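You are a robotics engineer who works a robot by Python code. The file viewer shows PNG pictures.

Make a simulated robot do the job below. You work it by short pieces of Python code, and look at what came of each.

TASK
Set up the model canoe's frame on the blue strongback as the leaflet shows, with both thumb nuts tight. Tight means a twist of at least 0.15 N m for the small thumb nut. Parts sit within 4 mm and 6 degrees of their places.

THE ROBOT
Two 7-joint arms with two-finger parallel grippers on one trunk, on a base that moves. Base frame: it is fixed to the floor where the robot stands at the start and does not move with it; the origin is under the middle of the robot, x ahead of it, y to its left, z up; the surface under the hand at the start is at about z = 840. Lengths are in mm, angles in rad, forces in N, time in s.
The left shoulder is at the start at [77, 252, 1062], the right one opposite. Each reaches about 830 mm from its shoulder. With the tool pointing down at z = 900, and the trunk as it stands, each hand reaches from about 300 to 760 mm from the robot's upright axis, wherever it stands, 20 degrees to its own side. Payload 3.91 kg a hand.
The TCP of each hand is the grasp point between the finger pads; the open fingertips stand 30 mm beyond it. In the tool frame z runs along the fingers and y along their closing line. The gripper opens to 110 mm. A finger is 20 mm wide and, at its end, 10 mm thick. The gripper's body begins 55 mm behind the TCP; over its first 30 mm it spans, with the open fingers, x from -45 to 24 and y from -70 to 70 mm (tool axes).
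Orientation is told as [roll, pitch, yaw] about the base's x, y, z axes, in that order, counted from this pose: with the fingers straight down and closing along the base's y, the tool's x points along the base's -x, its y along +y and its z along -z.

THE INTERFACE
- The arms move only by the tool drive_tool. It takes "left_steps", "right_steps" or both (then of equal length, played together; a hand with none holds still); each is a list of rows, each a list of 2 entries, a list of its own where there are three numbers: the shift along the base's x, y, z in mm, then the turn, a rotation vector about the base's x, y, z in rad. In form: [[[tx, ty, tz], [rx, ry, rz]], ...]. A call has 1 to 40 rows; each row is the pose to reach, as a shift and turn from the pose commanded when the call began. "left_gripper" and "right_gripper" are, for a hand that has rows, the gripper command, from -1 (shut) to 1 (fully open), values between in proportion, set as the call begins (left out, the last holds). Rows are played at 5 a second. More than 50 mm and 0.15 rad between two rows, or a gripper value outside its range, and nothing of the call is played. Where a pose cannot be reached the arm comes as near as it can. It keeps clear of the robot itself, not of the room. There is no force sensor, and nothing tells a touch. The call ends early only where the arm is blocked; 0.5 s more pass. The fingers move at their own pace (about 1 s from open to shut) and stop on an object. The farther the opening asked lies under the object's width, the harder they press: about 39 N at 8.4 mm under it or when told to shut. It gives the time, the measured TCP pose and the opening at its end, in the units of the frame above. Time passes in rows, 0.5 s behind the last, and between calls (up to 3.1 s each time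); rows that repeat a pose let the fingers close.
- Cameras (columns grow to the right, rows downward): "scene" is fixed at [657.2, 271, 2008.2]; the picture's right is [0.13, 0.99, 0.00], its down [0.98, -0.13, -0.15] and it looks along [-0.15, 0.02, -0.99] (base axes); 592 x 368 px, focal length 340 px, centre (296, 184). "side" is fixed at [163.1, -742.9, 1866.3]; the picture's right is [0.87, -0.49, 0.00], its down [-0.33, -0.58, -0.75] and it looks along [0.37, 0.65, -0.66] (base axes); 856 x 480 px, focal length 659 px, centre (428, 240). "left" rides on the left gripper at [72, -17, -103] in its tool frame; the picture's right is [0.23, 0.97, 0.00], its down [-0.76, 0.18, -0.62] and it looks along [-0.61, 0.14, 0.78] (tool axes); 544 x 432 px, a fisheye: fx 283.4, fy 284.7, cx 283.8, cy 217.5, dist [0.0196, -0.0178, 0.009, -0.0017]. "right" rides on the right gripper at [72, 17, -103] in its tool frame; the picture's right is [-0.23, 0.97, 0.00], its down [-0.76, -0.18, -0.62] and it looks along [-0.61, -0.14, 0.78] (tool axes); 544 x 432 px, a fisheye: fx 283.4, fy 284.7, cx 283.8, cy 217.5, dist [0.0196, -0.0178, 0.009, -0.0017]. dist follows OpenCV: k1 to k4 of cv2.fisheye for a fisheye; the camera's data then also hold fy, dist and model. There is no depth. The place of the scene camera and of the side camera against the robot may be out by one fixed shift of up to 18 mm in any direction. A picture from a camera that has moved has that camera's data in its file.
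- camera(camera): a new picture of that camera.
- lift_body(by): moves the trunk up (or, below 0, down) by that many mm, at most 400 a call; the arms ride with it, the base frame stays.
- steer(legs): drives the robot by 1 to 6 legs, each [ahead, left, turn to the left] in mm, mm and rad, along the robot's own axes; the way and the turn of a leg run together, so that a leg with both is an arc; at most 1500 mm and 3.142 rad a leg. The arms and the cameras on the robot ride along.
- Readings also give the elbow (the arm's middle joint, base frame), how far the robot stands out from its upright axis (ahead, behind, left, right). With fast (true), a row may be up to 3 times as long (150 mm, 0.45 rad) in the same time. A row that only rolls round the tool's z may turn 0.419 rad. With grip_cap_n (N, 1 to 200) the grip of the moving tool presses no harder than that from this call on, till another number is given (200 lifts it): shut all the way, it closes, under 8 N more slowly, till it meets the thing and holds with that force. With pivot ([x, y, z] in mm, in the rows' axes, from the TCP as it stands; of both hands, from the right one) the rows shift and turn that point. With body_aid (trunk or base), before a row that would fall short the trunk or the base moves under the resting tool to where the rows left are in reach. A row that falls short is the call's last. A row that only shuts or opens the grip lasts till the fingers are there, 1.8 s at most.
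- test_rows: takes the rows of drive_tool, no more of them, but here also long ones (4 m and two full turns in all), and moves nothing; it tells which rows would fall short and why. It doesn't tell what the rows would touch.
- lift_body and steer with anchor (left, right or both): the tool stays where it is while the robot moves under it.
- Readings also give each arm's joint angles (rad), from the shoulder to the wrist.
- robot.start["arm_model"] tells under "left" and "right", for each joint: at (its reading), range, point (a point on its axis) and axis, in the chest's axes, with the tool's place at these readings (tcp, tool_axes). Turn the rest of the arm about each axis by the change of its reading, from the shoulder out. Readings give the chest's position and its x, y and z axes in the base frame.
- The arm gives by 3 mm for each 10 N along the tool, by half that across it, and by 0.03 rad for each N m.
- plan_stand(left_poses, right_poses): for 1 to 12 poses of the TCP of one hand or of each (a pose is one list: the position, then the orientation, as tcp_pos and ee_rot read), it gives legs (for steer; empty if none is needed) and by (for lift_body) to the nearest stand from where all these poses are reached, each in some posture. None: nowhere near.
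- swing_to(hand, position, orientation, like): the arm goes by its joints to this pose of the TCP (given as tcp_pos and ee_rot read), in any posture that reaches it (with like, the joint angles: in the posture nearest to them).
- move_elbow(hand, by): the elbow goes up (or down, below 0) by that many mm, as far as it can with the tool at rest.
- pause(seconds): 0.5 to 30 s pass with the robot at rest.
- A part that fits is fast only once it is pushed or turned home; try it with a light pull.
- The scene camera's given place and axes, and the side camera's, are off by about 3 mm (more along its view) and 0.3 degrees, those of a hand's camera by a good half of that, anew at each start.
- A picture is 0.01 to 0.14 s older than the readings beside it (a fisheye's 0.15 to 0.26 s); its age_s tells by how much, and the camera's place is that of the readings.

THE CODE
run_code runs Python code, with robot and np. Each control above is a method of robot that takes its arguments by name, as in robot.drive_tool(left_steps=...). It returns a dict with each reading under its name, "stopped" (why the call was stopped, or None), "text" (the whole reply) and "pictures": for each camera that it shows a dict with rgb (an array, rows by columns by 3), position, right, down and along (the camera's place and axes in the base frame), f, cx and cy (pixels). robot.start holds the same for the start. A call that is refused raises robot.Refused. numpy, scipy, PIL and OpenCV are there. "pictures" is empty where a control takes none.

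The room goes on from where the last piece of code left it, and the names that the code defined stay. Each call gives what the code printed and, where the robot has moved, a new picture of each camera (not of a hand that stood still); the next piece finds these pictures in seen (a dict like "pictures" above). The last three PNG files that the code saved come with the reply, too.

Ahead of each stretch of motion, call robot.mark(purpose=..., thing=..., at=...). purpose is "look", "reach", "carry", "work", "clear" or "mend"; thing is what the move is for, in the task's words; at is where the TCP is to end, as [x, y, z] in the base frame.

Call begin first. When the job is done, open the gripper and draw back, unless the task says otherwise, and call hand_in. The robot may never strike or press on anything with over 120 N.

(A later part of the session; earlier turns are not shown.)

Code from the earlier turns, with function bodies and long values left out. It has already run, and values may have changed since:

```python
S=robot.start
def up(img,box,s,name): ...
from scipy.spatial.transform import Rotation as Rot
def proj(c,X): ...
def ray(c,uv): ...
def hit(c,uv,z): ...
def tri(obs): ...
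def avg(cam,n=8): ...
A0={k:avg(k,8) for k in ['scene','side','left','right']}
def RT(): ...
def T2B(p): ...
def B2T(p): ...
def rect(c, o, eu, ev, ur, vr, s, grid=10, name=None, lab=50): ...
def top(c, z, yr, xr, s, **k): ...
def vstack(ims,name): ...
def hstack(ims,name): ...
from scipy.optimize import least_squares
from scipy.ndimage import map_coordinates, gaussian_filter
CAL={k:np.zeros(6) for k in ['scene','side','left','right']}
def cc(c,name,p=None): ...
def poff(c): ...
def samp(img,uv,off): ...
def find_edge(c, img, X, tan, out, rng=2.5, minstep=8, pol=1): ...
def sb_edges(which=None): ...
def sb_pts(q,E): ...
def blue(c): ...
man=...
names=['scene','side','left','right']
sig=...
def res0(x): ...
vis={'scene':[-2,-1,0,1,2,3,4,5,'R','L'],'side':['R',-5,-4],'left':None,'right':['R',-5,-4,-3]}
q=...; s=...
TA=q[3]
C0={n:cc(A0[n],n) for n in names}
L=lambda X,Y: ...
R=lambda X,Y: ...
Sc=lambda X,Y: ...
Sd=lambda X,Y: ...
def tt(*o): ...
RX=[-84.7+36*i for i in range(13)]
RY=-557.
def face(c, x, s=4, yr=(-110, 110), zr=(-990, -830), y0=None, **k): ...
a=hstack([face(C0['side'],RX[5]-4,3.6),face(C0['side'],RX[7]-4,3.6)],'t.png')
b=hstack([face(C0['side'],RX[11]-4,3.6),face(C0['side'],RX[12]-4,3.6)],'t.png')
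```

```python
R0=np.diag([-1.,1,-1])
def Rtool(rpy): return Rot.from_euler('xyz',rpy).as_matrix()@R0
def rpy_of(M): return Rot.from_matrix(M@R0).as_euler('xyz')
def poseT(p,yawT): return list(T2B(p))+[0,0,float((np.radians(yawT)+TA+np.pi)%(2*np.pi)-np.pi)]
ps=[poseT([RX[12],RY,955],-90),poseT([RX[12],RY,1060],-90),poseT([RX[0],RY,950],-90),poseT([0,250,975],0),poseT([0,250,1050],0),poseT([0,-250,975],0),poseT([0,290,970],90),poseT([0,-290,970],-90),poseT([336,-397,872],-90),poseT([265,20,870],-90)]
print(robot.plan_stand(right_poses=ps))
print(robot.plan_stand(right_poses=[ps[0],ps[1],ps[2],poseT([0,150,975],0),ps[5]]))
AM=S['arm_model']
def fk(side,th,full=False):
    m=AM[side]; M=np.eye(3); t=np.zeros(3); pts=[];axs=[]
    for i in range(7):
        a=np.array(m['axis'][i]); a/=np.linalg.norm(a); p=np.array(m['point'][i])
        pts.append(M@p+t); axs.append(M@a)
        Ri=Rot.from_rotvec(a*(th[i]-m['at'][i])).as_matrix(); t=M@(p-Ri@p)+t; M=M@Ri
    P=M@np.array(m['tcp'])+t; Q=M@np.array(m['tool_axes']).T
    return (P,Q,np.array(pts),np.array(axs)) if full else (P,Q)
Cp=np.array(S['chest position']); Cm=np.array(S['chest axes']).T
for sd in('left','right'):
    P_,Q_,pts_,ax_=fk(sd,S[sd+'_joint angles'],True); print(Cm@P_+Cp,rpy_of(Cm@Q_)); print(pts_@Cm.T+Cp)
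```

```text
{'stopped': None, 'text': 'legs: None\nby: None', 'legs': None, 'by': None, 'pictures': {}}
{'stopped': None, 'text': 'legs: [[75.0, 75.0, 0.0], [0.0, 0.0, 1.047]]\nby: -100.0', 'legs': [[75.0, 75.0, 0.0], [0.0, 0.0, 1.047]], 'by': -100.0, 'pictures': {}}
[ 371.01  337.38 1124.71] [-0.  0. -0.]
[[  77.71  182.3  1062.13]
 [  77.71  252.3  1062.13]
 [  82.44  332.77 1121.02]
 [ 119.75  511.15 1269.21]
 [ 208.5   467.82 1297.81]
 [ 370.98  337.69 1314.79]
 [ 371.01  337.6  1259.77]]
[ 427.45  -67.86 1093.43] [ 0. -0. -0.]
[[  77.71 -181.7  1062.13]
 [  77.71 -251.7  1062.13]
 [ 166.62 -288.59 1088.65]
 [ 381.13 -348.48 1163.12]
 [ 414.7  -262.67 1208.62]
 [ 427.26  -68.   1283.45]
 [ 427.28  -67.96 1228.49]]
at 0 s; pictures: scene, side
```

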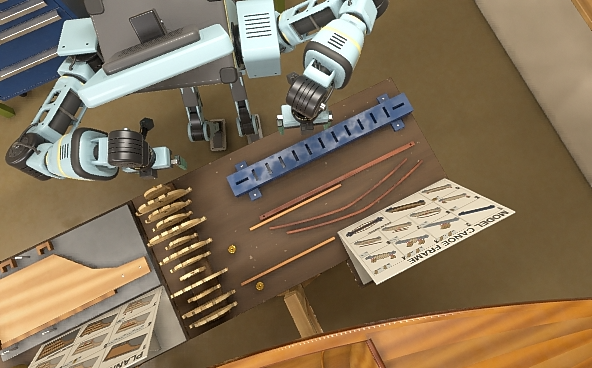

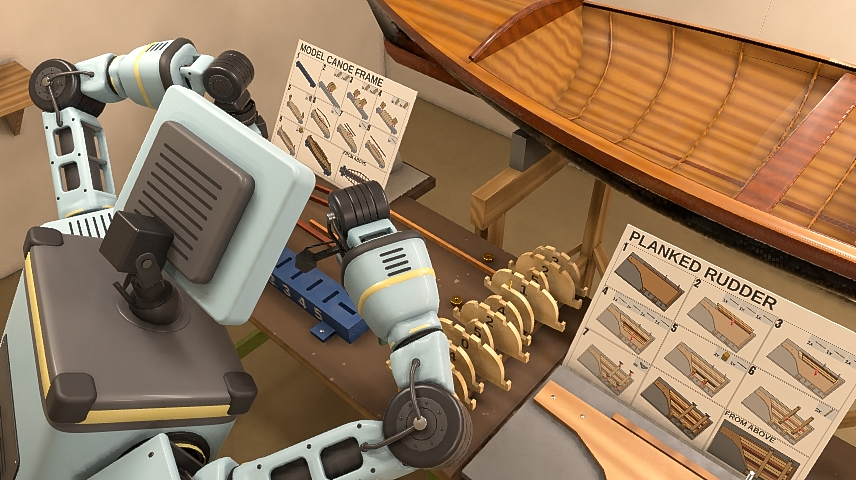

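```python
import time
def rod(a,t):
    K=np.array([[0,-a[2],a[1]],[a[2],0,-a[0]],[-a[1],a[0],0]]); return np.eye(3)+np.sin(t)*K+(1-np.cos(t))*K@K
AMn={s:dict(ax=[np.array(a)/np.linalg.norm(a) for a in AM[s]['axis']],pt=[np.array(p) for p in AM[s]['point']],at=np.array(AM[s]['at']),rg=np.array(AM[s]['range']),tcp=np.array(AM[s]['tcp']),Q=np.array(AM[s]['tool_axes']).T) for s in AM}
def fk(side,th,full=False):
    m=AMn[side]; M=np.eye(3); t=np.zeros(3); pts=[];axs=[]
    for i in range(7):
        a=m['ax'][i]; p=m['pt'][i]; pts.append(M@p+t); axs.append(M@a)
        Ri=rod(a,th[i]-m['at'][i]); t=M@(p-Ri@p)+t; M=M@Ri
    P=M@m['tcp']+t; Q=M@m['Q']
    return (P,Q,np.array(pts),np.array(axs)) if full else (P,Q)
def ik(side,P,Q,th0,n=60,k0=0.15):
    th=np.array(th0,float); rg=AMn[side]['rg']; mid=rg.mean(1); hw=(rg[:,1]-rg[:,0])/2
    for it in range(n):
        p,q_,pts,axs=fk(side,th,True)
        e=np.r_[(P-p)/300,Rot.from_matrix(Q@q_.T).as_rotvec()]
        J=np.vstack([np.cross(axs,p-pts).T/300,axs.T])
        Ji=J.T@np.linalg.inv(J@J.T+1e-3*np.eye(6))
        g=-((th-mid)/hw)**5
        d=Ji@e+((np.eye(7)-np.linalg.pinv(J)@J)@g)*(k0*4 if it<n-10 else 0)
        d*=min(1,0.3/max(1e-9,np.abs(d).max()))
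        th=np.clip(th+d,rg[:,0]+0.01,rg[:,1]-0.01)
    p,q_,pts,_=fk(side,th,True)
    return th,np.linalg.norm(P-p)+300*np.linalg.norm(Rot.from_matrix(Q@q_.T).as_rotvec()),pts
def Rz(a): return rod(np.array([0,0,1.]),a)
def to_chest(pT,yawT,stand,dz=0):
    x,y,h=stand; h=np.radians(h)
    p=Rz(-h)@(np.array(pT,float)-[x,y,0]); Q=Rz(np.radians(yawT)-h)@R0
    return Cm.T@(p-Cp-[0,0,dz]),Cm.T@Q
keys=[([RX[4],RY,955],-90),([RX[12],RY,955],-90),([RX[12],RY,1060],-90),([RX[0],RY,950],-90),([0,-290,970],-90),([0,-250,975],0),([0,0,975],0),([0,250,1060],0),([0,250,975],0),([0,290,970],90),([0,290,1060],90),([265,20,870],-90),([-90,0,930],90)]
for stand in [(-310,-50,20),(-340,-90,30),(-270,-20,10),(-320,-190,10)]:
    print(stand); th=np.array(S['right_joint angles'])
    for p,y in keys:
        th,e,pts=ik('right',*to_chest(p,y,stand),th)
        mg=np.minimum(th-AMn['right']['rg'][:,0],AMn['right']['rg'][:,1]-th)
        print('  ',np.round(p),y,th,'err %.1f'%e,'marg %.2f j%d'%(mg.min(),mg.argmin()+1),'elbow',np.round(Cm@pts[3]+Cp))
print(hit(*Sc(305,260),450),hit(*Sc(500,240),450),hit(*Sc(390,320),30))
print(B2T(hit(*Sd(0,680),300)),B2T(hit(*R(420,170),700)),B2T(hit(*R(420,170),100)))
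```

```text
(-310, -50, 20)
   [  59. -557.  955.] -90 [ 1.65  2.39 -1.18  2.09 -1.25  1.44 -1.47] err 0.0 marg 0.18 j2 elbow [-115. -499. 1177.]
   [ 347. -557.  955.] -90 [ 2.21  1.37 -1.37  1.04 -1.7   1.81 -1.57] err 0.0 marg 0.19 j6 elbow [ 173. -572. 1075.]
   [ 347. -557. 1060.] -90 [ 2.58  1.23 -1.52  0.83 -1.79  2.   -1.66] err 9.3 marg 0.01 j6 elbow [ 204. -555. 1124.]
   [ -85. -557.  950.] -90 [ 2.23  2.56 -1.27  2.33 -1.4   1.87 -1.63] err 115.4 marg 0.01 j2 elbow [-183. -460. 1046.]
   [   0 -290  970] -90 [ 1.43  2.13 -0.43  2.5  -0.97  1.42 -0.43] err 165.1 marg 0.01 j4 elbow [ -31. -540. 1190.]
   [   0 -250  975] 0 [ 2.    1.5  -0.81  2.5  -0.98  1.8  -1.47] err 145.2 marg 0.01 j4 elbow [ 124. -582. 1077.]
   [  0   0 975] 0 [ 2.43  0.42 -1.46  2.3  -1.22  1.56 -0.9 ] err 0.0 marg 0.22 j4 elbow [ 380. -359. 1157.]
   [   0  250 1060] 0 [ 2.6  -0.29 -1.49  1.19 -1.14  1.68 -1.27] err 0.0 marg 0.11 j2 elbow [ 353. -126. 1203.]
   [  0 250 975] 0 [ 2.44 -0.28 -1.56  1.33 -1.27  1.57 -1.19] err 0.0 marg 0.13 j2 elbow [ 375. -132. 1156.]
   [  0 290 970] 90 [ 2.38 -0.39 -1.52  1.09 -1.35  1.63 -2.85] err 18.0 marg 0.01 j2 elbow [ 365.  -97. 1135.]
   [   0  290 1060] 90 [ 2.56 -0.39 -1.43  0.93 -1.23  1.75 -2.93] err 48.3 marg 0.01 j2 elbow [ 346.  -97. 1188.]
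   [265  20 870] -90 [ 2.2   0.49 -1.67  1.54 -1.51  1.51 -0.17] err 0.0 marg 0.50 j6 elbow [ 385. -382. 1078.]
   [-90   0 930] 90 [ 2.35  0.17 -1.47  2.45 -1.33  1.49 -2.08] err 0.0 marg 0.06 j4 elbow [ 402. -280. 1137.]
(-340, -90, 30)
   [  59. -557.  955.] -90 [ 1.8   2.54 -1.27  2.13 -1.28  1.51 -1.42] err 0.0 marg 0.03 j2 elbow [-163. -464. 1156.]
   [ 347. -557.  955.] -90 [ 1.7   1.55 -0.84  1.09 -1.72  1.84 -1.53] err 0.0 marg 0.17 j6 elbow [ 112. -584. 1069.]
   [ 347. -557. 1060.] -90 [ 2.55  1.4  -1.33  0.9  -1.95  2.   -1.64] err 55.2 marg 0.01 j6 elbow [ 154. -574. 1103.]
   [ -85. -557.  950.] -90 [ 2.43  2.56 -1.17  2.41 -1.39  2.   -1.54] err 219.5 marg 0.01 j2 elbow [-176. -459.  998.]
   [   0 -290  970] -90 [ 1.6   2.19 -0.58  2.5  -0.97  1.47 -0.34] err 172.3 marg 0.01 j4 elbow [ -64. -533. 1175.]
   [   0 -250  975] 0 [ 1.26  2.05 -0.19  2.5  -0.93  1.42 -1.69] err 169.6 marg 0.01 j4 elbow [   5. -549. 1195.]
   [  0   0 975] 0 [-0.42  2.56  1.36  2.28 -1.11  1.33 -0.98] err 29.3 marg 0.01 j2 elbow [ 325. -411. 1220.]
   [   0  250 1060] 0 [-0.48  2.56  1.48  1.56 -1.04  1.48 -1.1 ] err 435.9 marg 0.01 j2 elbow [ 333. -411. 1208.]
   [  0 250 975] 0 [-0.65  2.56  1.46  1.66 -1.22  1.43 -1.  ] err 434.0 marg 0.01 j2 elbow [ 354. -411. 1161.]
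   [  0 290 970] 90 [-0.7   2.56  1.49  1.59 -1.27  1.45 -2.55] err 502.3 marg 0.01 j2 elbow [ 358. -411. 1148.]
   [   0  290 1060] 90 [-0.54  2.56  1.52  1.49 -1.09  1.52 -2.64] err 504.2 marg 0.01 j2 elbow [ 340. -411. 1194.]
   [265  20 870] -90 [-0.7   2.56  1.1   1.53 -1.29  1.29 -0.2 ] err 4.7 marg 0.01 j2 elbow [ 360. -414. 1137.]
   [-90   0 930] 90 [ 0.39  2.56  0.78  2.5  -0.31  0.46  2.99] err 314.3 marg 0.01 j2 elbow [ 149. -418. 1343.]
(-270, -20, 10)
   [  59. -557.  955.] -90 [ 1.49  2.27 -1.04  2.08 -1.22  1.39 -1.51] err 0.0 marg 0.30 j2 elbow [ -68. -524. 1190.]
   [ 347. -557.  955.] -90 [ 2.28  1.2  -1.51  1.02 -1.63  1.77 -1.58] err 0.0 marg 0.24 j6 elbow [ 224. -551. 1086.]
   [ 347. -557. 1060.] -90 [ 2.56  1.07 -1.61  0.81 -1.66  1.95 -1.67] err 0.0 marg 0.05 j6 elbow [ 248. -529. 1138.]
   [ -85. -557.  950.] -90 [ 2.    2.56 -1.29  2.3  -1.34  1.65 -1.7 ] err 42.5 marg 0.01 j2 elbow [-180. -460. 1106.]
   [   0 -290  970] -90 [ 1.23  2.08 -0.23  2.5  -0.96  1.38 -0.5 ] err 167.0 marg 0.01 j4 elbow [   3. -545. 1204.]
   [   0 -250  975] 0 [ 0.78  1.99  0.31  2.5  -0.92  1.38 -1.82] err 168.4 marg 0.01 j4 elbow [  75. -553. 1207.]
   [  0   0 975] 0 [-0.42  2.56  1.5   2.35 -1.08  1.26 -1.01] err 156.2 marg 0.01 j2 elbow [ 323. -411. 1223.]
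   [   0  250 1060] 0 [-0.27  2.56  1.52  1.81 -0.88  1.24 -1.11] err 541.8 marg 0.01 j2 elbow [ 296. -411. 1259.]
   [  0 250 975] 0 [-0.5   2.56  1.5   1.93 -1.16  1.23 -0.9 ] err 562.0 marg 0.01 j2 elbow [ 335. -411. 1204.]
   [  0 290 970] 90 [-0.55  2.56  1.52  1.89 -1.21  1.26 -2.41] err 629.5 marg 0.01 j2 elbow [ 342. -411. 1189.]
   [   0  290 1060] 90 [-0.34  2.56  1.57  1.77 -0.96  1.29 -2.6 ] err 608.8 marg 0.01 j2 elbow [ 309. -411. 1243.]
   [265  20 870] -90 [-0.86  2.56  1.37  1.62 -1.44  1.41 -0.14] err 181.3 marg 0.01 j2 elbow [ 369. -411. 1098.]
   [-90   0 930] 90 [ 0.51  2.56  1.09  2.5  -0.13  0.52  2.94] err 381.9 marg 0.01 j2 elbow [ 107. -414. 1353.]
(-320, -190, 10)
   [  59. -557.  955.] -90 [ 1.03  2.08 -0.43  2.35 -1.18  1.32 -0.89] err 0.0 marg 0.16 j4 elbow [  33. -548. 1210.]
   [ 347. -557.  955.] -90 [-0.41  2.3   0.73  1.16 -1.06  1.42 -1.28] err 0.0 marg 0.26 j2 elbow [ 287. -485. 1178.]
   [ 347. -557. 1060.] -90 [-0.3   2.39  0.75  0.98 -1.    1.63 -1.36] err 0.0 marg 0.17 j2 elbow [ 287. -463. 1214.]
   [ -85. -557.  950.] -90 [-0.76  0.93  1.87  2.5  -1.17  1.9  -0.83] err 123.7 marg 0.01 j4 elbow [ -94. -536. 1028.]
   [   0 -290  970] -90 [-0.25  2.41  1.23  2.5  -1.07  1.26  0.2 ] err 0.0 marg 0.01 j4 elbow [ 279. -452. 1239.]
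   [   0 -250  975] 0 [-0.33  2.55  1.33  2.42 -1.07  1.28 -1.29] err 0.0 marg 0.02 j2 elbow [ 310. -414. 1240.]
   [  0   0 975] 0 [-0.55  2.56  1.49  1.95 -1.17  1.31 -1.06] err 417.6 marg 0.01 j2 elbow [ 342. -411. 1191.]
   [   0  250 1060] 0 [-0.41  2.56  1.51  1.56 -1.01  1.26 -1.05] err 806.1 marg 0.01 j2 elbow [ 321. -411. 1227.]
   [  0 250 975] 0 [-0.6   2.56  1.49  1.66 -1.24  1.26 -0.88] err 822.9 marg 0.01 j2 elbow [ 349. -411. 1176.]
   [  0 290 970] 90 [-0.64  2.56  1.51  1.64 -1.28  1.29 -2.39] err 889.9 marg 0.01 j2 elbow [ 353. -411. 1166.]
   [   0  290 1060] 90 [-0.45  2.56  1.55  1.53 -1.07  1.29 -2.55] err 871.9 marg 0.01 j2 elbow [ 328. -411. 1216.]
   [265  20 870] -90 [-0.91  2.56  1.4   1.29 -1.42  1.42 -0.08] err 519.5 marg 0.01 j2 elbow [ 370. -411. 1086.]
   [-90   0 930] 90 [ 0.23  2.56  1.04  2.25 -0.3   0.48  2.99] err 531.4 marg 0.01 j2 elbow [ 187. -414. 1333.]
[ 134.61 -129.16  450.  ] [139.78 102.45 450.  ] [ 101.65 -120.04   30.  ]
[ 64.31 227.81 300.  ] [-127.72 -504.7   700.  ] [ -93.86 -596.49  100.  ]
at 0 s; pictures: none, as the robot has not moved
```

```python
def rodv(a,t):
    K=np.array([[0,-a[2],a[1]],[a[2],0,-a[0]],[-a[1],a[0],0]]); t=np.asarray(t)[...,None,None]
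    return np.eye(3)+np.sin(t)*K+(1-np.cos(t))*(K@K)
def sub1(a,u,v):
    up_=u-(u@a)[...,None]*a; vp=v-(v@a)[...,None]*a
    return np.arctan2(np.cross(up_,vp)@a,(up_*vp).sum(-1))
def euler3(a1,a2,a3,M):
    v=M@a3; c=a1@a2; al=(c*(a2@a3)-v@a1)/(c*c-1); be=(c*(v@a1)-a2@a3)/(c*c-1); x=np.cross(a1,a2)
    g=np.sqrt(np.clip((1-al**2-be**2-2*al*be*c)/(x@x),0,None)); out=[]
    for sg in(1,-1):
        z=al[:,None]*a1+be[:,None]*a2+sg*g[:,None]*x
        t2=sub1(a2,np.broadcast_to(a3,z.shape),z); t1=sub1(a1,z,v)
        M3=np.swapaxes(rodv(a1,t1)@rodv(a2,t2),-1,-2)@M; w=np.cross(a3,[.3,.5,.8]); t3=sub1(a3,np.broadcast_to(w,z.shape),M3@w)
        out.append(np.stack([t1,t2,t3],-1))
    return out
for sd in AMn:
    m=AMn[sd]; t4=np.linspace(m['rg'][3,0],m['rg'][3,1],400)
    W=(rodv(m['ax'][3],t4-m['at'][3])@(m['pt'][5]-m['pt'][3]))+m['pt'][3]-m['pt'][1]; D=np.linalg.norm(W,axis=1); i=D.argmax()
    m['t4']=t4[i:][::-1]; m['D']=D[i:][::-1]; m['wt']=m['Q'].T@(m['pt'][5]-m['tcp']); print(sd,D.max(),t4[i],D[-1])
PSI=np.linspace(-np.pi,np.pi,72,endpoint=False)
def ikall(sd,P,Q):
    m=AMn[sd]; a=m['ax']; w=P+Q@m['wt']-m['pt'][1]; d=np.linalg.norm(w)
    if d>m['D'][-1] or d<m['D'][0]: return None
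    t4=np.interp(d,m['D'],m['t4']); R4=rod(a[3],t4-m['at'][3]); w0=R4@(m['pt'][5]-m['pt'][3])+m['pt'][3]-m['pt'][1]
    u=w/d; u0=w0/np.linalg.norm(w0); x=np.cross(u0,u); Ra=rod(x/np.linalg.norm(x),np.arctan2(np.linalg.norm(x),u0@u))
    Ms=rodv(u,PSI)@Ra; Mw=np.swapaxes(Ms@R4,-1,-2)@(Q@m['Q'].T)
    el=Ms@(m['pt'][3]-m['pt'][1])+m['pt'][1]; TH=[];EL=[]
    for s_ in euler3(a[0],a[1],a[2],Ms):
        for w_ in euler3(a[4],a[5],a[6],Mw):
            th=np.c_[s_,np.full(len(PSI),t4-m['at'][3]),w_]+m['at']; mid=m['rg'].mean(1); th=(th-mid+np.pi)%(2*np.pi)-np.pi+mid
            TH.append(th); EL.append(el)
    TH=np.concatenate(TH); EL=np.concatenate(EL); mg=np.minimum(TH-m['rg'][:,0],m['rg'][:,1]-TH).min(1)
    return TH,EL,mg,d
def best(sd,pT,yaw,stand,dz=0,branch=None):
    r=ikall(sd,*to_chest(pT,yaw,stand,dz))
    if r is None: return -1,None,None
    TH,EL,mg,d=r; E=EL@Cm.T+Cp+[0,0,dz]; sg=1 if sd=='left' else -1
    ok=(E[:,2]>1050)&((sg*E[:,1]>230)|(E[:,0]>330))
    if branch is not None: ok&=branch(TH)
    mg=np.where(ok,np.minimum(mg,(AMn[sd]['D'][-1]-d)/100),-1); i=mg.argmax(); return mg[i],TH[i],E[i]
KL=[([RX[0],RY,950],-90),([RX[1],RY,955],-90),([RX[1],RY,1010],-90),([RX[6],RY,955],-90),([RX[6],RY,1010],-90),([0,0,975],0),([0,0,1090],0),([0,250,975],0),([0,290,1040],90)]
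KR=[([RX[7],RY,955],-90),([RX[12],RY,955],-90),([RX[12],RY,1000],-90),([0,-100,975],0),([0,-100,1020],0),([0,-290,970],-90),([0,-250,975],0)]
t0=time.time(); out=[]
for x in range(-360,-230,20):
  for y in range(-520,-260,20):
    for h in (-20,-10,0,10,20):
        st=(x,y,h); v=1
        for sd,K in(('right',KR),('left',KL)):
            for p,yw in K:
                v=min(v,best(sd,p,yw,st)[0])
                if v<-0.2: break
            if v<-0.2: break
        out.append((v,st))
out.sort(reverse=True); print(time.time()-t0); print(out[:12])
st=out[0][1]
for sd,K in(('right',KR),('left',KL)):
    for p,yw in K+[([RX[9],RY,955],-90),([0,-50,975],0)]: print(sd,np.round(p),yw,*best(sd,p,yw,st))
```

```text
left 642.8170639800841 0.19019571428571427 256.0273447763682
right 642.7709394332651 0.19019571428571427 256.06294530711546
5.591344594955444
[(np.float64(-0.10021125925992153), (-320, -340, 0)), (np.float64(-0.10289726811097494), (-300, -340, 0)), (np.float64(-0.11592080805077204), (-300, -400, 10)), (np.float64(-0.11594863397235228), (-320, -400, 10)), (np.float64(-0.11843498085446841), (-300, -460, 20)), (np.float64(-0.13231729662465413), (-260, -440, 20)), (np.float64(-0.13347718831572813), (-280, -400, 10)), (np.float64(-0.13429313513733016), (-280, -460, 20)), (np.float64(-0.1451777642799103), (-340, -340, 0)), (np.float64(-0.1489362161845182), (-320, -460, 20)), (np.float64(-0.14940454206838888), (-280, -440, 20)), (np.float64(-0.15651997259524747), (-260, -460, 20))]
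right [ 167. -557.  955.] -90 0.43151486074247813 [ 2.46  0.82 -1.73  1.91 -1.34  1.58 -0.49] [ 316.08 -473.66 1136.57]
right [ 347. -557.  955.] -90 0.46314854014489243 [ 2.49  0.34 -2.09  0.95  2.08 -1.47  2.06] [ 384.36 -339.06 1161.95]
right [ 347. -557. 1000.] -90 0.3841524634896382 [ 2.58  0.3  -2.17  0.88  2.18 -1.52  2.01] [ 378.44 -325.61 1187.53]
right [   0 -100  975] 0 -0.08996690443387817 [ 2.53 -0.49 -1.57  1.23  1.96 -1.52  1.71] [ 335.11  -68.21 1170.33]
right [   0 -100 1020] 0 -0.10021125925992153 [ 2.51 -0.5  -1.41  1.16  1.89 -1.67  1.71] [ 333.55  -65.68 1169.7 ]
right [   0 -290  970] -90 0.4857901514212349 [ 2.48  0.08 -1.54  1.99 -1.23  1.48  0.33] [ 391.61 -249.82 1176.56]
right [   0 -250  975] 0 0.3690211002161781 [ 2.56 -0.03 -1.59  1.86  1.97 -1.43  1.86] [ 380.33 -210.9  1197.73]
right [ 239. -557.  955.] -90 0.46238698544481593 [ 2.46  0.68 -1.8   1.6  -1.32  1.54 -0.68] [ 342.91 -437.06 1145.44]
right [  0 -50 975] 0 -1.0 [ 3.82 -1.44  3.12  0.9  -1.59 -1.76  0.67] [ 102.77   78.26 1108.23]
left [ -85. -557.  950.] -90 -0.07555973215521433 [ 2.59 -0.48 -1.57  1.54  1.99 -1.38  0.41] [ 330.22   72.91 1187.49]
left [ -49. -557.  955.] -90 -0.04373615852759721 [ 2.55 -0.45 -1.58  1.48  1.97 -1.42  0.32] [ 340.28   81.97 1179.2 ]
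left [ -49. -557. 1010.] -90 -0.03031295380454052 [ 2.63 -0.43 -1.49  1.41  2.04 -1.52  0.28] [ 330.64   85.94 1203.58]
left [ 131. -557.  955.] -90 -0.06725780250779495 [ 2.37 -0.47 -1.6   0.87  1.82 -1.6  -0.23] [ 353.42   75.27 1127.73]
left [ 131. -557. 1010.] -90 -0.09492171745531891 [ 2.49 -0.5  -1.58  0.77  1.93 -1.67 -0.29] [ 338.32   67.49 1160.03]
left [  0   0 975] 0 0.07355838954225691 [ 1.77  1.41 -0.76  2.44  1.89 -1.9   1.06] [ 155.39  577.23 1055.92]
left [   0    0 1090] 0 0.2871124933209974 [ 0.57  2.    0.58  2.23  2.27 -1.72  0.84] [ 101.15  548.04 1215.9 ]
left [  0 250 975] 0 0.5193344127599531 [ 1.22  2.05 -0.7   1.87  1.93 -1.48 -0.02] [  13.61  556.98 1183.43]
left [   0  290 1040] 90 0.4149286190462238 [ 1.08  2.1  -0.52  1.65 -1.11  1.59 -1.76] [  23.39  546.89 1210.17]
left [ 239. -557.  955.] -90 -1 None None
left [  0 -50 975] 0 0.03376673945370401 [ 1.98  1.24 -0.96  2.48  1.92 -1.89  1.28] [ 211.25  558.59 1058.67]
at 0 s; pictures: none, as the robot has not moved
```

```python
from scipy.interpolate import RegularGridInterpolator as RGI
import itertools
gx=np.arange(-200,801,25.); gy=np.arange(-900,401,25.)
def mmap(z,dz=0):
    M=-np.ones((len(gx),len(gy)))
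    for i,x in enumerate(gx):
        for j,y in enumerate(gy):
            r=ikall('right',*to_chest([x,y,z],0,(0,0,0),dz))
            if r is None: continue
            TH,EL,_,d=r; rg=AMn['right']['rg']; mg=np.minimum(TH-rg[:,0],rg[:,1]-TH)[:,:6].min(1); E=EL@Cm.T+Cp+[0,0,dz]
            ok=(E[:,2]>1050)&((-E[:,1]>230)|(E[:,0]>330))&(TH[:,2]<0.2)
            M[i,j]=np.where(ok,np.minimum(mg,(642-d)/100),-1).max()
    return M
MM={z:mmap(z) for z in (870,955,1020,1100)}
import matplotlib; matplotlib.use('Agg'); import matplotlib.pyplot as plt
fig,ax=plt.subplots(2,2,figsize=(14,11))
for a,z in zip(ax.flat,MM):
    cs=a.contourf(gy,gx,MM[z],levels=[0,.05,.1,.2,.3,.6]); a.set_title(z); a.invert_xaxis(); a.grid(); a.set_aspect('equal')
fig.savefig('a.png',dpi=90)
```

```text
Traceback (most recent call last):
  File "code11", line 16, in <module>
    import matplotlib; matplotlib.use('Agg'); import matplotlib.pyplot as plt
    ^^^^^^^^^^^^^^^^^
ModuleNotFoundError: No module named 'matplotlib'
at 0 s; pictures: none, as the robot has not moved
```

```python
for z in (955,1020,1100):
    print(z,' y from -900 to 400')
    for i in range(len(gx)-1,-1,-2): print('%5d'%gx[i],''.join('.' if v<0 else str(min(9,int(v*20))) for v in MM[z][i]))
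FI={z:RGI((gx,gy),MM[z],bounds_error=False,fill_value=-1) for z in MM}
ST=np.array([(x,y,h) for x in range(-440,-259,20) for y in range(-560,160,20) for h in range(-30,51,10)],float)
def feas(sd,p,zs=(955,1020)):
    h=np.radians(ST[:,2]); dx=p[0]-ST[:,0]; dy=p[1]-ST[:,1]; x=dx*np.cos(h)+dy*np.sin(h); y=-dx*np.sin(h)+dy*np.cos(h)
    if sd=='left': y=-y
    return np.min([FI[z](np.c_[x,y]) for z in zs],0)
FR={(sd,i):feas(sd,(RX[i],RY)) for sd in AMn for i in range(13)}
FS={(sd,k):feas(sd,(0,50*k)) for sd in AMn for k in range(-6,7)}
pairs={0:(4,),1:(1,9),2:(6,11),3:(2,12),4:(3,7),5:(5,10),6:(0,8)}
def stepm(ns):
    v=np.full(len(ST),9.)
    for n in ns:
        one=lambda i,k:np.maximum(np.minimum(FR['left',i],FS['left',k]),np.minimum(FR['right',i],FS['right',k]))
        if n==0: w=one(4,0)
        else:
            a,b=pairs[n]; w=np.maximum(np.minimum(one(a,n),one(b,-n)),np.minimum(one(a,-n),one(b,n)))
        v=np.minimum(v,w)
    return v
for ns in [(0,),(1,),(2,),(3,),(4,),(5,),(6,),(0,1),(0,1,2),(0,1,2,3),(2,3),(4,5,6),(3,4,5,6),(2,3,4,5,6),(0,1,2,3,4,5,6)]:
    v=stepm(ns); i=np.argsort(-v)[:4]; print(ns,[(round(v[j],2),tuple(int(a) for a in ST[j])) for j in i])
```

```text
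955  y from -900 to 400
  800 .....................................................
  750 .....................................................
  700 .....................01122222110.....................
  650 ...............02467999999999999875420...............
  600 ............14688888888899999999999987531............
  550 .........0367777777888888899999999999976420..........
  500 .......0477777776666777888888999999999976420.........
  450 ......269999999999776666778899999999999865320........
  400 ....04899999999999987765555556677899999875420........
  350 ...049999999999987654332221222334567899875420........
  300 ...48999999999976432100.......001235679764320........
  250 ..279999998888653210.............01245765321.........
  200 .05999987776665320.................024554210.........
  150 .1699876655443321...................124320...........
  100 .27876554322100.....................0220.............
   50 .279876543221100....................0................
    0 .1699877655443321....................................
  -50 .04999988776665320.................10................
 -100 ..277788899988754210.............01332...............
 -150 ...365567777777765321.........012323231..............
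 -200 ....443344555555540.2432222223332333332..............
1020  y from -900 to 400
  800 .....................................................
  750 .....................................................
  700 ........................00000........................
  650 ................02356777777777876531.................
  600 .............246666666666777777888787641.............
  550 ..........14555545555666666677778888877531...........
  500 ........15666655443445556666667777788887542..........
  450 ......04899999998765444555566777777777776531.........
  400 .....1699999999999997533455666677888888875420........
  350 ....26999999999999876544433344456778888875420........
  300 ...169999898888876543211100011223456788765320........
  250 ..05998887777766543210.........01234578754310........
  200 ..278887666655554210.............01245654320.........
  150 ..48876555443333210...............013454310..........
  100 .05876543322110000.................124320............
   50 .05876544322211000.................11................
    0 ..48876655443333210..................................
  -50 ..277777766565554210.............010.................
 -100 ..04665555555444432210.........011111................
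 -150 ...15443332333322210...011011111111110...............
 -200 ....1433211010000....000000011111011111..............
1100  y from -900 to 400
  800 .....................................................
  750 .....................................................
  700 .....................................................
  650 ...................012344555443210...................
  600 ...............23334334444445555555531...............
  550 ............22222222233344444444555555541............
  500 .........0344433221112223334444555555555420..........
  450 ........366677666433112233333445555555555420.........
  400 ......15677777777775331112234444455555555531.........
  350 .....1677767766777777531112343455555556665320........
  300 ....15776666666666666654012334545555555555320........
  250 ...04666665555555555433221222233456655555431.........
  200 ...2666555444444444322100000001233566555431..........
  150 ...46554433222222222100.......001235655421...........
  100 ..0454432221100000.000.........012345431.............
   50 ..0455433211110000.............012320................
    0 ...465544333222210....0.......00.....................
  -50 ...26544433322100....21..............................
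 -100 ...044433222110....1.................................
 -150 ....143221110........................................
 -200 .....1321000.........................................
(0,) [(np.float64(0.42), (-300, -560, 10)), (np.float64(0.42), (-340, -60, 0)), (np.float64(0.42), (-340, -40, 0)), (np.float64(0.42), (-340, -80, 10))]
(1,) [(np.float64(0.35), (-360, -540, 0)), (np.float64(0.35), (-380, -520, -10)), (np.float64(0.35), (-340, -540, 0)), (np.float64(0.34), (-440, -500, -20))]
(2,) [(np.float64(0.37), (-440, -280, 40)), (np.float64(0.36), (-420, -200, 30)), (np.float64(0.36), (-400, -200, 30)), (np.float64(0.36), (-440, -220, 30))]
(3,) [(np.float64(0.17), (-380, -560, -20)), (np.float64(0.17), (-380, -140, 20)), (np.float64(0.16), (-420, -540, -30)), (np.float64(0.15), (-420, -180, 30))]
(4,) [(np.float64(0.3), (-440, -520, -10)), (np.float64(0.28), (-440, -500, -10)), (np.float64(0.26), (-380, -560, 0)), (np.float64(0.26), (-440, -540, -10))]
(5,) [(np.float64(0.19), (-340, -340, -10)), (np.float64(0.19), (-320, -340, -10)), (np.float64(0.19), (-300, -340, -10)), (np.float64(0.19), (-260, -240, -30))]
(6,) [(np.float64(0.25), (-420, -360, -10)), (np.float64(0.24), (-440, -420, 0)), (np.float64(0.24), (-380, -440, 0)), (np.float64(0.24), (-360, -440, 0))]
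(0, 1) [(np.float64(0.35), (-360, -540, 0)), (np.float64(0.35), (-380, -520, -10)), (np.float64(0.35), (-340, -540, 0)), (np.float64(0.34), (-440, -500, -20))]
(0, 1, 2) [(np.float64(0.2), (-300, -560, 0)), (np.float64(0.2), (-340, -540, -10)), (np.float64(0.2), (-380, -520, -20)), (np.float64(0.19), (-360, -560, -10))]
(0, 1, 2, 3) [(np.float64(0.12), (-380, -540, -20)), (np.float64(0.09), (-360, -540, -20)), (np.float64(0.09), (-360, -120, 20)), (np.float64(0.09), (-380, -560, -20))]
(2, 3) [(np.float64(0.17), (-380, -560, -20)), (np.float64(0.17), (-380, -140, 20)), (np.float64(0.16), (-420, -540, -30)), (np.float64(0.15), (-420, -180, 30))]
(4, 5, 6) [(np.float64(0.12), (-320, -480, 10)), (np.float64(0.09), (-360, -420, 0)), (np.float64(0.08), (-300, -480, 10)), (np.float64(0.08), (-300, -460, 10))]
(3, 4, 5, 6) [(np.float64(0.01), (-320, -420, 10)), (np.float64(0.01), (-300, -480, 20)), (np.float64(0.0), (-340, -360, 0)), (np.float64(-0.01), (-300, -420, 10))]
(2, 3, 4, 5, 6) [(np.float64(-0.13), (-320, -340, 0)), (np.float64(-0.16), (-260, -460, 20)), (np.float64(-0.22), (-300, -400, 10)), (np.float64(-0.27), (-280, -400, 10))]
(0, 1, 2, 3, 4, 5, 6) [(np.float64(-0.76), (-420, -460, -30)), (np.float64(-0.77), (-260, -480, 20)), (np.float64(-0.79), (-260, -480, 30)), (np.float64(-0.81), (-260, -540, 10))]
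at 0 s; pictures: none, as the robot has not moved
```

```python
SdF=lambda u,v:(C0['side'],np.array([u,v],float)); ScF=lambda u,v:(C0['scene'],np.array([u,v],float))
print('canoe leaflet TL',*tt(SdF(299.3,39),ScF(515.5,212)),'TR',*tt(SdF(417.7,92),ScF(376.5,284.5)))
print('rudder leaflet BL',*tt(SdF(562,365),ScF(162.5,286)))
c=C0['side']; o=B2T(c['position']); d=ray(c,(628,224))@RT(); print('rudder TL',o+d*(-662-o[1])/d[1])
def search(thr,ymin):
    allow=(ST[:,1]>=ymin)
    B=lambda v:int(''.join('1' if b else '0' for b in ((v>=thr)&allow)),2)
    BR={k:B(v) for k,v in FR.items()}; BS={k:B(v) for k,v in FS.items()}; ALL=(1<<len(ST))-1
    states={(ALL):(0,[])}
    beam=[(0,ALL,[],frozenset(),frozenset())]
    for step in [(0,),(1,1),(2,2,3,3),(4,4,5,5),(6,6)]:
        for _ in step:
            nb={}
            for cost,msk,seq,ur,us in beam:
                for n in set(step):
                    for i in pairs[n]:
                        if i in ur: continue
                        for k in {n,-n}:
                            if k in us: continue
                            if n>0 and (k-np.sign(k)) not in us: continue
                            for sd in AMn:
                                c_,m_,s_=cost,msk,list(seq)
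                                for ev,b in ((('pick',sd,i),BR[sd,i]),(('put',sd,k),BS[sd,k])):
                                    if m_&b: m_&=b
                                    else: c_+=1; s_.append(('MOVE',m_)); m_=b
                                    s_.append(ev)
                                if not m_: continue
                                key=(m_,ur|{i},us|{k})
                                if key not in nb or nb[key][0]>c_: nb[key]=(c_,m_,s_,key[1],key[2])
            beam=sorted(nb.values(),key=lambda b:(b[0],-bin(b[1]).count('1')))[:3000]
    for b in beam[:2]:
        print('thr',thr,'moves',b[0]); line=[]
        for e in b[2]+[('MOVE',b[1])]:
            if e[0]=='MOVE':
                idx=[j for j,ch in enumerate(bin(e[1])[2:].zfill(len(ST))) if ch=='1']; print('   ',len(idx),ST[idx[len(idx)//2]],' '.join(line)); line=[]
            else: line.append('%s%s%d'%(e[1][0].upper(),'r' if e[0]=='pick' else 's',e[2]))
for thr in (0.12,0.17,0.22): search(thr,-460)
```

```text
canoe leaflet TL [ 443.66  334.88 1105.39] [array([0.1, 0. ]), array([ 0. , -0.1])] TR [ 445.21  -85.93 1104.33] [array([-0.2,  0. ]), array([-0. ,  0.1])]
rudder leaflet BL [ 194.83 -685.67  846.55] [array([-0.2,  0. ]), array([-0.1,  0.1])]
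rudder TL [ 409.31 -662.   1051.22]
thr 0.12 moves 2
    2 [-320.  -60.   10.] Rr4 Rs0 Rr1 Rs-1 Rr9 Rs1 Rr6 Rs2 Rr2 Rs3 Rr11 Rs-2 Rr12
    1 [-440. -100.   20.] Rs-3 Rr7 Rs-4 Rr10 Rs-5 Rr3 Rs4
    83 [-340. -380.  -10.] Lr5 Ls5 Lr0 Ls6 Rr8 Rs-6
thr 0.12 moves 2
    2 [-320.  -60.   10.] Rr4 Rs0 Rr1 Rs-1 Rr9 Rs1 Rr6 Rs2 Rr2 Rs3 Rr11 Rs-2 Rr12
    487 [-360. -400.   30.] Rs-3 Rr7 Rs-4 Rr10 Rs-5
    75 [-340. -460.   10.] Lr3 Ls4 Lr5 Ls5 Lr0 Ls6 Rr8 Rs-6
thr 0.17 moves 2
    3 [-400. -100.   20.] Rr4 Rs0 Rr1 Rs-1 Rr9 Rs1 Rr6 Rs2 Rr2 Rs3 Rr11 Rs-2
    234 [-360. -400.   30.] Rr12 Rs-3 Rr7 Rs-4 Rr10 Rs-5
    29 [-360. -460.    0.] Lr3 Ls4 Lr5 Ls5 Lr0 Ls6 Rr8 Rs-6
thr 0.17 moves 2
    3 [-400. -100.   20.] Rr4 Rs0 Rr1 Rs-1 Rr9 Rs1 Rr6 Rs2 Rr2 Rs3 Rr11 Rs-2
    3 [-320. -180.    0.] Rr12 Rs-3 Rr3 Rs-4 Rr10 Rs-5
    16 [-360. -300.  -20.] Lr7 Ls4 Lr5 Ls5 Lr0 Ls6 Rr8 Rs-6
thr 0.22 moves 2
    21 [-400.  -60.   10.] Rr4 Rs0 Rr1 Rs-1 Rr9 Rs1 Rr6 Rs2 Rr2 Rs3
    104 [-400. -320.   20.] Rr11 Rs-2 Rr12 Rs-3 Rr7 Rs-4 Rr10 Rs-5
    8 [-380. -300.  -20.] Lr3 Ls4 Lr5 Ls5 Lr0 Ls6 Rr8 Rs-6
thr 0.22 moves 2
    23 [-420.  -80.   10.] Rr4 Rs0 Rr1 Rs-1 Rr9 Rs1 Rr6 Rs-2 Rr2 Rs-3
    7 [-280. -420.  -30.] Lr11 Ls2 Lr12 Ls3 Lr7 Ls4 Lr10 Ls5 Lr3
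    1 [-400. -440.    0.] Ls-4 Lr5 Ls-5 Lr0 Ls6 Rr8 Rs-6
at 0 s; pictures: none, as the robot has not moved
```

```python
def rectB(c,o,eu,ev,ur,vr,s,**k): # plane given in base frame
    return rect(c,B2T(o),np.asarray(eu)@RT(),np.asarray(ev)@RT(),ur,vr,s,**k)
Pt=np.array(S['right_tcp_pos']); Qt=Rtool(S['right_ee_rot'])
a=rectB(C0['right'],Pt+10*Qt[:,0],Qt[:,1],Qt[:,2],(40,100),(-70,40),9,grid=5,lab=10)
b=rectB(C0['right'],Pt+55*Qt[:,1],Qt[:,0],Qt[:,2],(-30,30),(-70,40),9,grid=5,lab=10)
c_=rectB(C0['right'],Pt-55*Qt[:,1],Qt[:,0],Qt[:,2],(-30,30),(-70,40),9,grid=5,lab=10)
hstack([a,b,c_],'a.png')
for st in [(-400,-100,20),(-400,-80,15),(-390,-90,17),(-380,-100,17),(-380,-120,20)]:
    print(st,[round(best('right',p,y,st,branch=lambda T:T[:,2]<0.2)[0],2) for p,y in [([RX[1],RY,950],-90),([RX[1],RY,1010],-90),([RX[2],RY,950],-90),([RX[11],RY,950],-90),([RX[11],RY,1000],-90),([RX[12],RY,950],-90),([RX[12],RY,1000],-90),([0,-150,965],0),([0,-100,965],0),([0,150,965],0),([0,150,1090],0)]])
```

```text
(-400, -100, 20) [np.float64(0.23), np.float64(0.23), np.float64(0.32), np.float64(0.33), np.float64(0.24), np.float64(0.0), -1, np.float64(0.17), np.float64(0.27), np.float64(0.35), np.float64(0.3)]
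(-400, -80, 15) [np.float64(0.29), np.float64(0.3), np.float64(0.38), np.float64(0.13), np.float64(0.05), -1, -1, np.float64(0.21), np.float64(0.31), np.float64(0.29), np.float64(0.25)]
(-390, -90, 17) [np.float64(0.24), np.float64(0.25), np.float64(0.32), np.float64(0.31), np.float64(0.23), -1, -1, np.float64(0.17), np.float64(0.27), np.float64(0.3), np.float64(0.26)]
(-380, -100, 17) [np.float64(0.19), np.float64(0.24), np.float64(0.27), np.float64(0.37), np.float64(0.28), np.float64(0.11), np.float64(0.03), np.float64(0.16), np.float64(0.27), np.float64(0.27), np.float64(0.23)]
(-380, -120, 20) [np.float64(0.14), np.float64(0.2), np.float64(0.22), np.float64(0.37), np.float64(0.34), np.float64(0.26), np.float64(0.18), np.float64(0.15), np.float64(0.27), np.float64(0.27), np.float64(0.23)]
at 0 s; pictures: a.png
```

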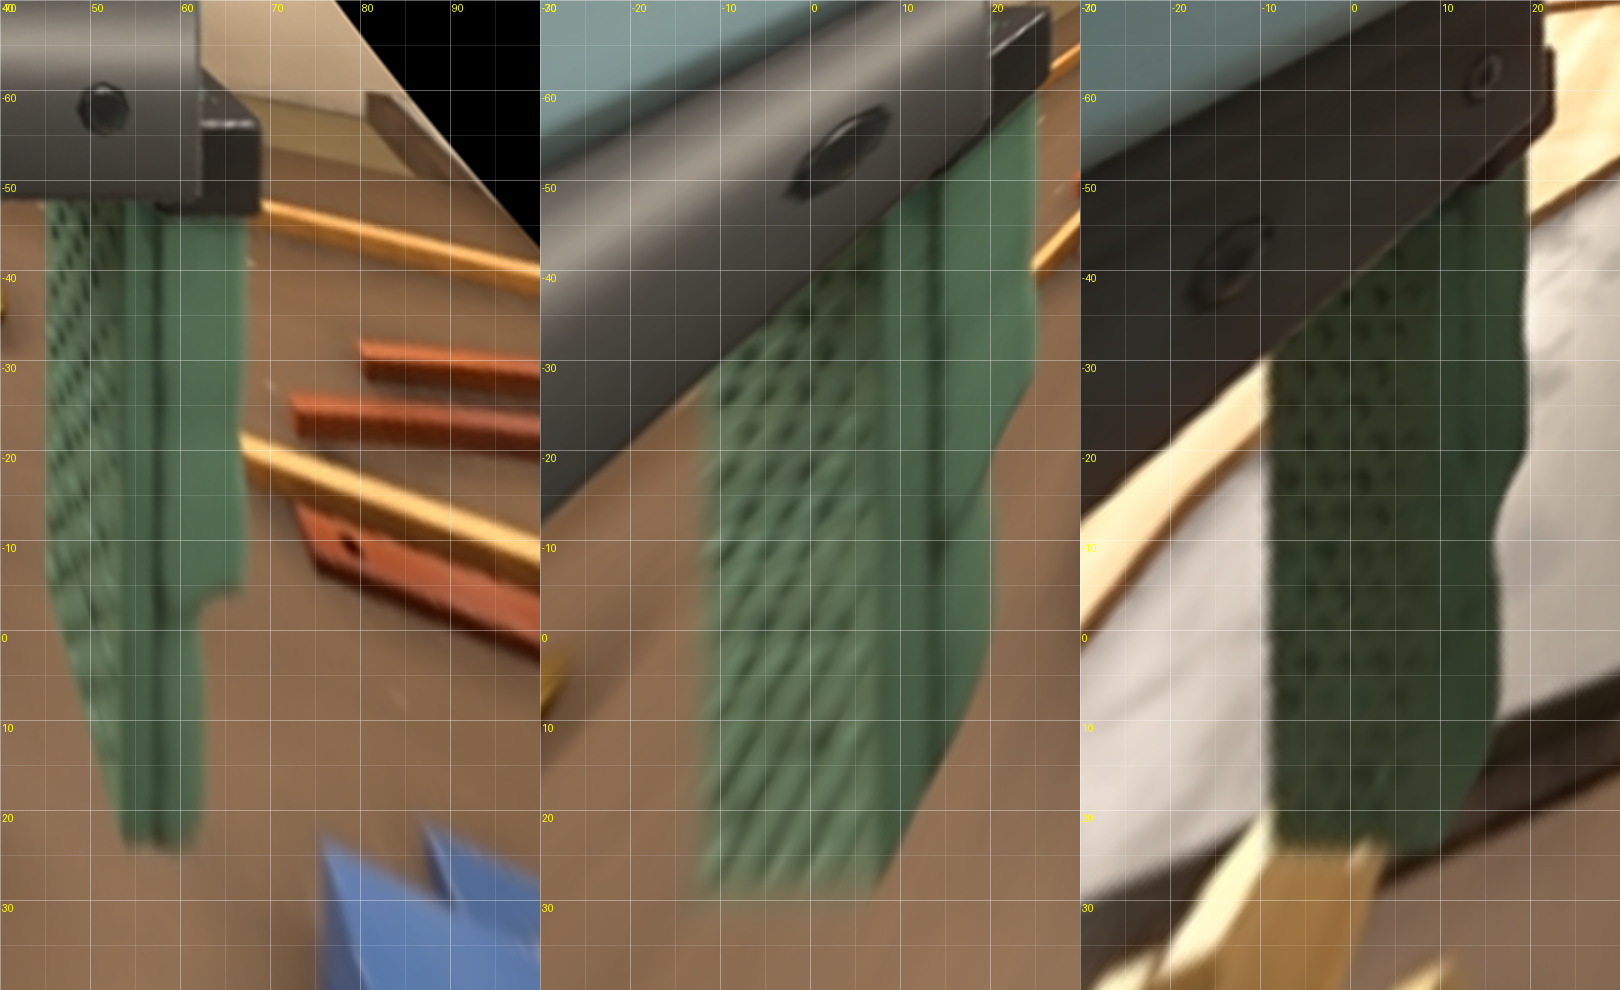

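```python
def hyp(sd,st,wps,cur=None):
    cur=cur or RD
    x,y,h=st; h=np.radians(h); rx,ry,rh=cur['robot x, y, heading']
    P0=np.array(cur[sd+'_tcp_pos']); Q0=Rtool(cur[sd+'_ee_rot']); rows=[]; y0=cur[sd+'_ee_rot'][2]
    for p,yw in wps:
        pb=Rz(rh)@Rz(-h)@(np.array(p,float)-[x,y,0])+[rx,ry,0]
        rows.append([list(map(float,pb-P0)),[0,0,float(np.radians(yw)-h+rh-y0)]])
    return robot.test_rows(**{sd+'_steps':rows})['text']
RD=S
def cyc(i,k,over=False):
    w=[([RX[i],RY,1010],-90),([RX[i],RY,948],-90),([RX[i],RY,990],-90),([RX[i],RY+150,1040],-80)]
    w+=[([120,-250,1090],-40),([0,50*k,1090],0)] if over else [([120,-300,1040],-40),([0,50*k,1020],0)]
    return w+[([0,50*k,962],0),([0,50*k,1030],0),([120,-250,1040],-40)]
stA=(-380,-120,20)
print(hyp('right',stA,[([120,-300,1060],-40)]+cyc(4,0)+cyc(1,-1)))
print(hyp('right',stA,[([120,-300,1060],-40)]+cyc(11,-2)+cyc(2,3,True)))
print(hyp('right',stA,[([120,-300,1060],-40)]+cyc(12,-3)))
```

```text
right hand would fall short: row 2, 3, 7, 8, 9, 10, 15, 16, 17, 18 (row 2: joint 1, 6 at its end (1 is at the shoulder); short by 152.0 mm and 0.489 rad; another posture of the arm reaches the last pose; with body_aid the robot looks for a place from which the rows are in reach)
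right hand would fall short: row 16, 17, 18, 19 (row 16: joint 2 at its end (1 is at the shoulder); short by 251.0 mm and 0.419 rad; another posture of the arm reaches the last pose; with body_aid the robot looks for a place from which the rows are in reach)
every row is in reach
at 0 s; pictures: scene, side
```

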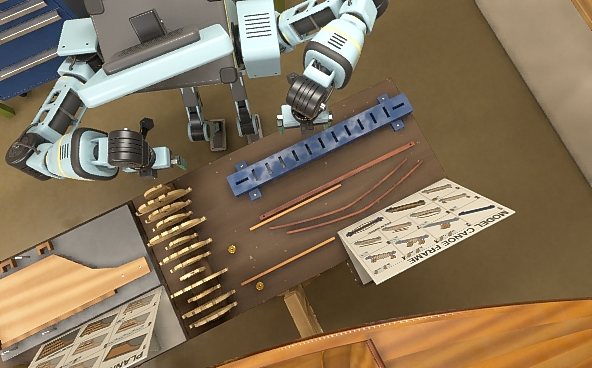

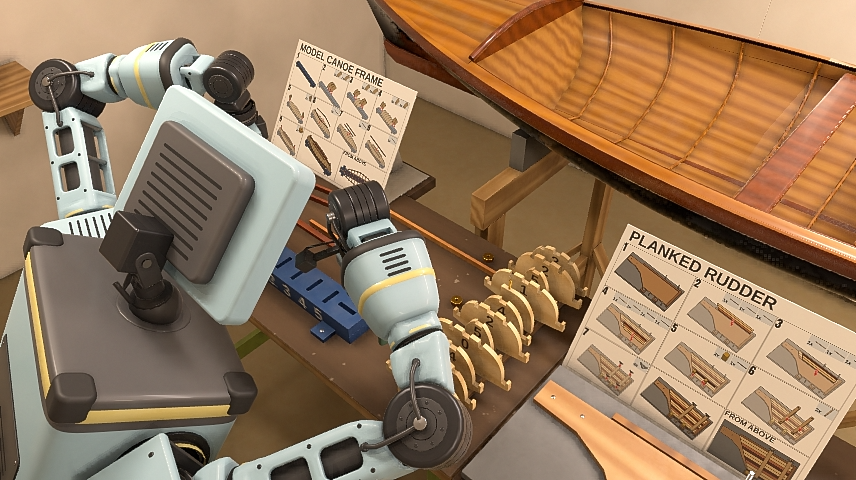

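```python
def mmap2(z,dz=0):
    M=-np.ones((2,len(gx),len(gy)))
    for i,x in enumerate(gx):
        for j,y in enumerate(gy):
            r=ikall('right',*to_chest([x,y,z],0,(0,0,0),dz))
            if r is None: continue
            TH,EL,_,d=r; rg=AMn['right']['rg']; mg=np.minimum(TH-rg[:,0],rg[:,1]-TH)[:,:6].min(1); E=EL@Cm.T+Cp+[0,0,dz]
            ok=(E[:,2]>1050)&((-E[:,1]>230)|(E[:,0]>330)); mg=np.minimum(mg,(642-d)/100)
            M[0,i,j]=np.where(ok,np.minimum(mg,1.45-TH[:,1]),-1).max(); M[1,i,j]=np.where(ok,np.minimum(mg,TH[:,1]-1.7),-1).max()
    return M
M2={z:mmap2(z) for z in (870,955,1020,1100)}
for i in range(len(gx)-5,3,-2): print('%5d'%gx[i],*[''.join('.' if v<0 else str(min(9,int(v*20))) for v in np.minimum(M2[955],M2[1020])[b][i]) for b in (0,1)])
def setb(br):
    global FR,FS,feas
    def feas(sd,p,zs=(955,1020)):
        h=np.radians(ST[:,2]); dx=p[0]-ST[:,0]; dy=p[1]-ST[:,1]; x=dx*np.cos(h)+dy*np.sin(h); y=-dx*np.sin(h)+dy*np.cos(h)
        if sd=='left': y=-y
        return np.min([RGI((gx,gy),M2[z][br[sd]],bounds_error=False,fill_value=-1)(np.c_[x,y]) for z in zs],0)
    FR={(sd,i):feas(sd,(RX[i],RY)) for sd in AMn for i in range(13)}
    FS={(sd,k):feas(sd,(0,50*k)) for sd in AMn for k in range(-6,7)}
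ST=np.array([(x,y,h) for x in range(-500,-259,20) for y in range(-600,160,20) for h in range(-50,41,10)],float)
for br in ({'right':0,'left':1},{'right':0,'left':0}):
    setb(br); print(br)
    for thr in (0.12,0.2): search(thr,-600)
```

```text
700 ........................00000........................ .....................................................
  650 ................02356777777777876531................. .................1111100.............................
  600 .............246766666666777777888787641............. .............245555544432110.........................
  550 ..........14787755555666666677778888877531........... ..........14777777777665543210.......................
  500 ........15788775433445556666667777788887542.......... ........15888888888888876654310......................
  450 ......04788877643222344555566777777777776531......... ......04888888888888888887654310.....................
  400 .....1677888775431001233455556677888888875420........ .....168888888888888776555555421.....................
  350 ....267788877754320...02221222334567888875420........ ....26888888888887654332221222310....................
  300 ...16777877887654210..........001235678764320........ ...16888888888876432100.......00.....................
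  250 ..057777778888653210.............01245765321......... ..058888877777653210.................................
  200 ..2666777887875320.................024554210......... ..2788876666555320...................................
  150 ..466677777876421...................124320........... ..488765554433321....................................
  100 .0455667777875320...................0220............. .05876543322100......................................
   50 ..445566777775320...................0................ .058765443221100.....................................
    0 ..244556666776421.................................... ..488766554433321....................................
  -50 ..0234445666665320.................0................. ..2777777665655320...................................
 -100 ...01334455555554210.............0111................ ..046655555554444210.................................
{'right': 0, 'left': 1}
thr 0.12 moves 2
    1 [-340. -100.   10.] Rr4 Rs0 Rr1 Rs1 Rr9 Rs-1 Rr6 Rs-2 Rr2 Rs-3 Rr11 Rs2 Rr12
    3 [-460. -160.   30.] Rs3 Rr3 Rs-4 Rr5 Rs-5 Rr7 Rs4 Rr10
    19 [-460.  -40.   30.] Rs5 Rr0 Rs6 Rr8 Rs-6
thr 0.12 moves 2
    4 [-420. -400.  -50.] Lr4 Ls0 Lr9 Ls1 Lr1 Ls-1 Lr6 Ls2 Lr12 Ls3
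    3 [-460. -220.   40.] Rr11 Rs-2 Rr2 Rs-3 Rr7 Rs-4 Rr3 Rs4 Rr10
    3 [-500.  -60.   40.] Rs-5 Rr5 Rs5 Rr0 Rs-6 Rr8 Rs6
thr 0.2 moves 3
    10 [-400. -100.   30.] Rr4 Rs0 Rr1 Rs1 Rr9 Rs-1 Rr6 Rs2 Rr2 Rs3 Rr11
    40 [-400. -380.   20.] Rs-2 Rr12 Rs-3 Rr7 Rs-4 Rr10 Rs-5
    172 [-360.   20.   20.] Rr3 Rs4 Rr5 Rs5 Rr0 Rs6 Rr8
    2193 [-400.  -20.  -20.] Rs-6
thr 0.2 moves 3
    10 [-400. -100.   30.] Rr4 Rs0 Rr1 Rs1 Rr9 Rs-1 Rr6 Rs2 Rr2 Rs3 Rr11
    40 [-400. -380.   20.] Rs-2 Rr12 Rs-3 Rr7 Rs-4 Rr10 Rs-5
    1 [-480. -340.  -50.] Lr3 Ls4 Lr5 Ls5 Lr8 Ls6
    967 [-420.  140.  -20.] Rr0 Rs-6
{'right': 0, 'left': 0}
thr 0.12 moves 1
    1 [-380. -540.  -20.] Lr4 Ls0 Lr1 Ls1 Lr9 Ls-1 Lr6 Ls2 Lr2 Ls3 Lr11 Ls-2 Lr12 Ls-3 Lr7 Ls4 Lr10
    24 [-400. -340.  -10.] Ls5 Lr3 Ls-4 Lr5 Ls-5 Lr0 Ls6 Rr8 Rs-6
thr 0.12 moves 1
    1 [-380. -540.  -20.] Lr4 Ls0 Lr1 Ls1 Lr9 Ls-1 Lr6 Ls2 Lr2 Ls3 Lr11 Ls-2 Lr12 Ls-3 Lr7 Ls4 Lr10
    17 [-380. -420.    0.] Ls5 Lr3 Ls-4 Rr5 Rs-5 Rr8 Rs-6 Lr0 Ls6
thr 0.2 moves 2
    2 [-420. -480.  -30.] Lr4 Ls0 Lr1 Ls1 Lr9 Ls-1 Lr6 Ls2 Lr2 Ls3 Lr11 Ls-2
    93 [-360. -340.   10.] Rr12 Rs-3 Rr7 Rs-4 Rr10 Rs-5
    21 [-360. -380.  -10.] Lr3 Ls4 Lr5 Ls5 Lr0 Ls6 Rr8 Rs-6
thr 0.2 moves 2
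    1 [-280. -540.    0.] Lr4 Ls0 Lr1 Ls1 Lr9 Ls-1 Lr11 Ls2 Rr12
    1 [-480. -180.   30.] Rs3 Rr6 Rs-2 Rr2 Rs-3 Rr3 Rs-4 Rr10 Rs-5
    13 [-340. -380.  -10.] Lr7 Ls4 Lr5 Ls5 Lr0 Ls6 Rr8 Rs-6
at 0 s; pictures: none, as the robot has not moved
```

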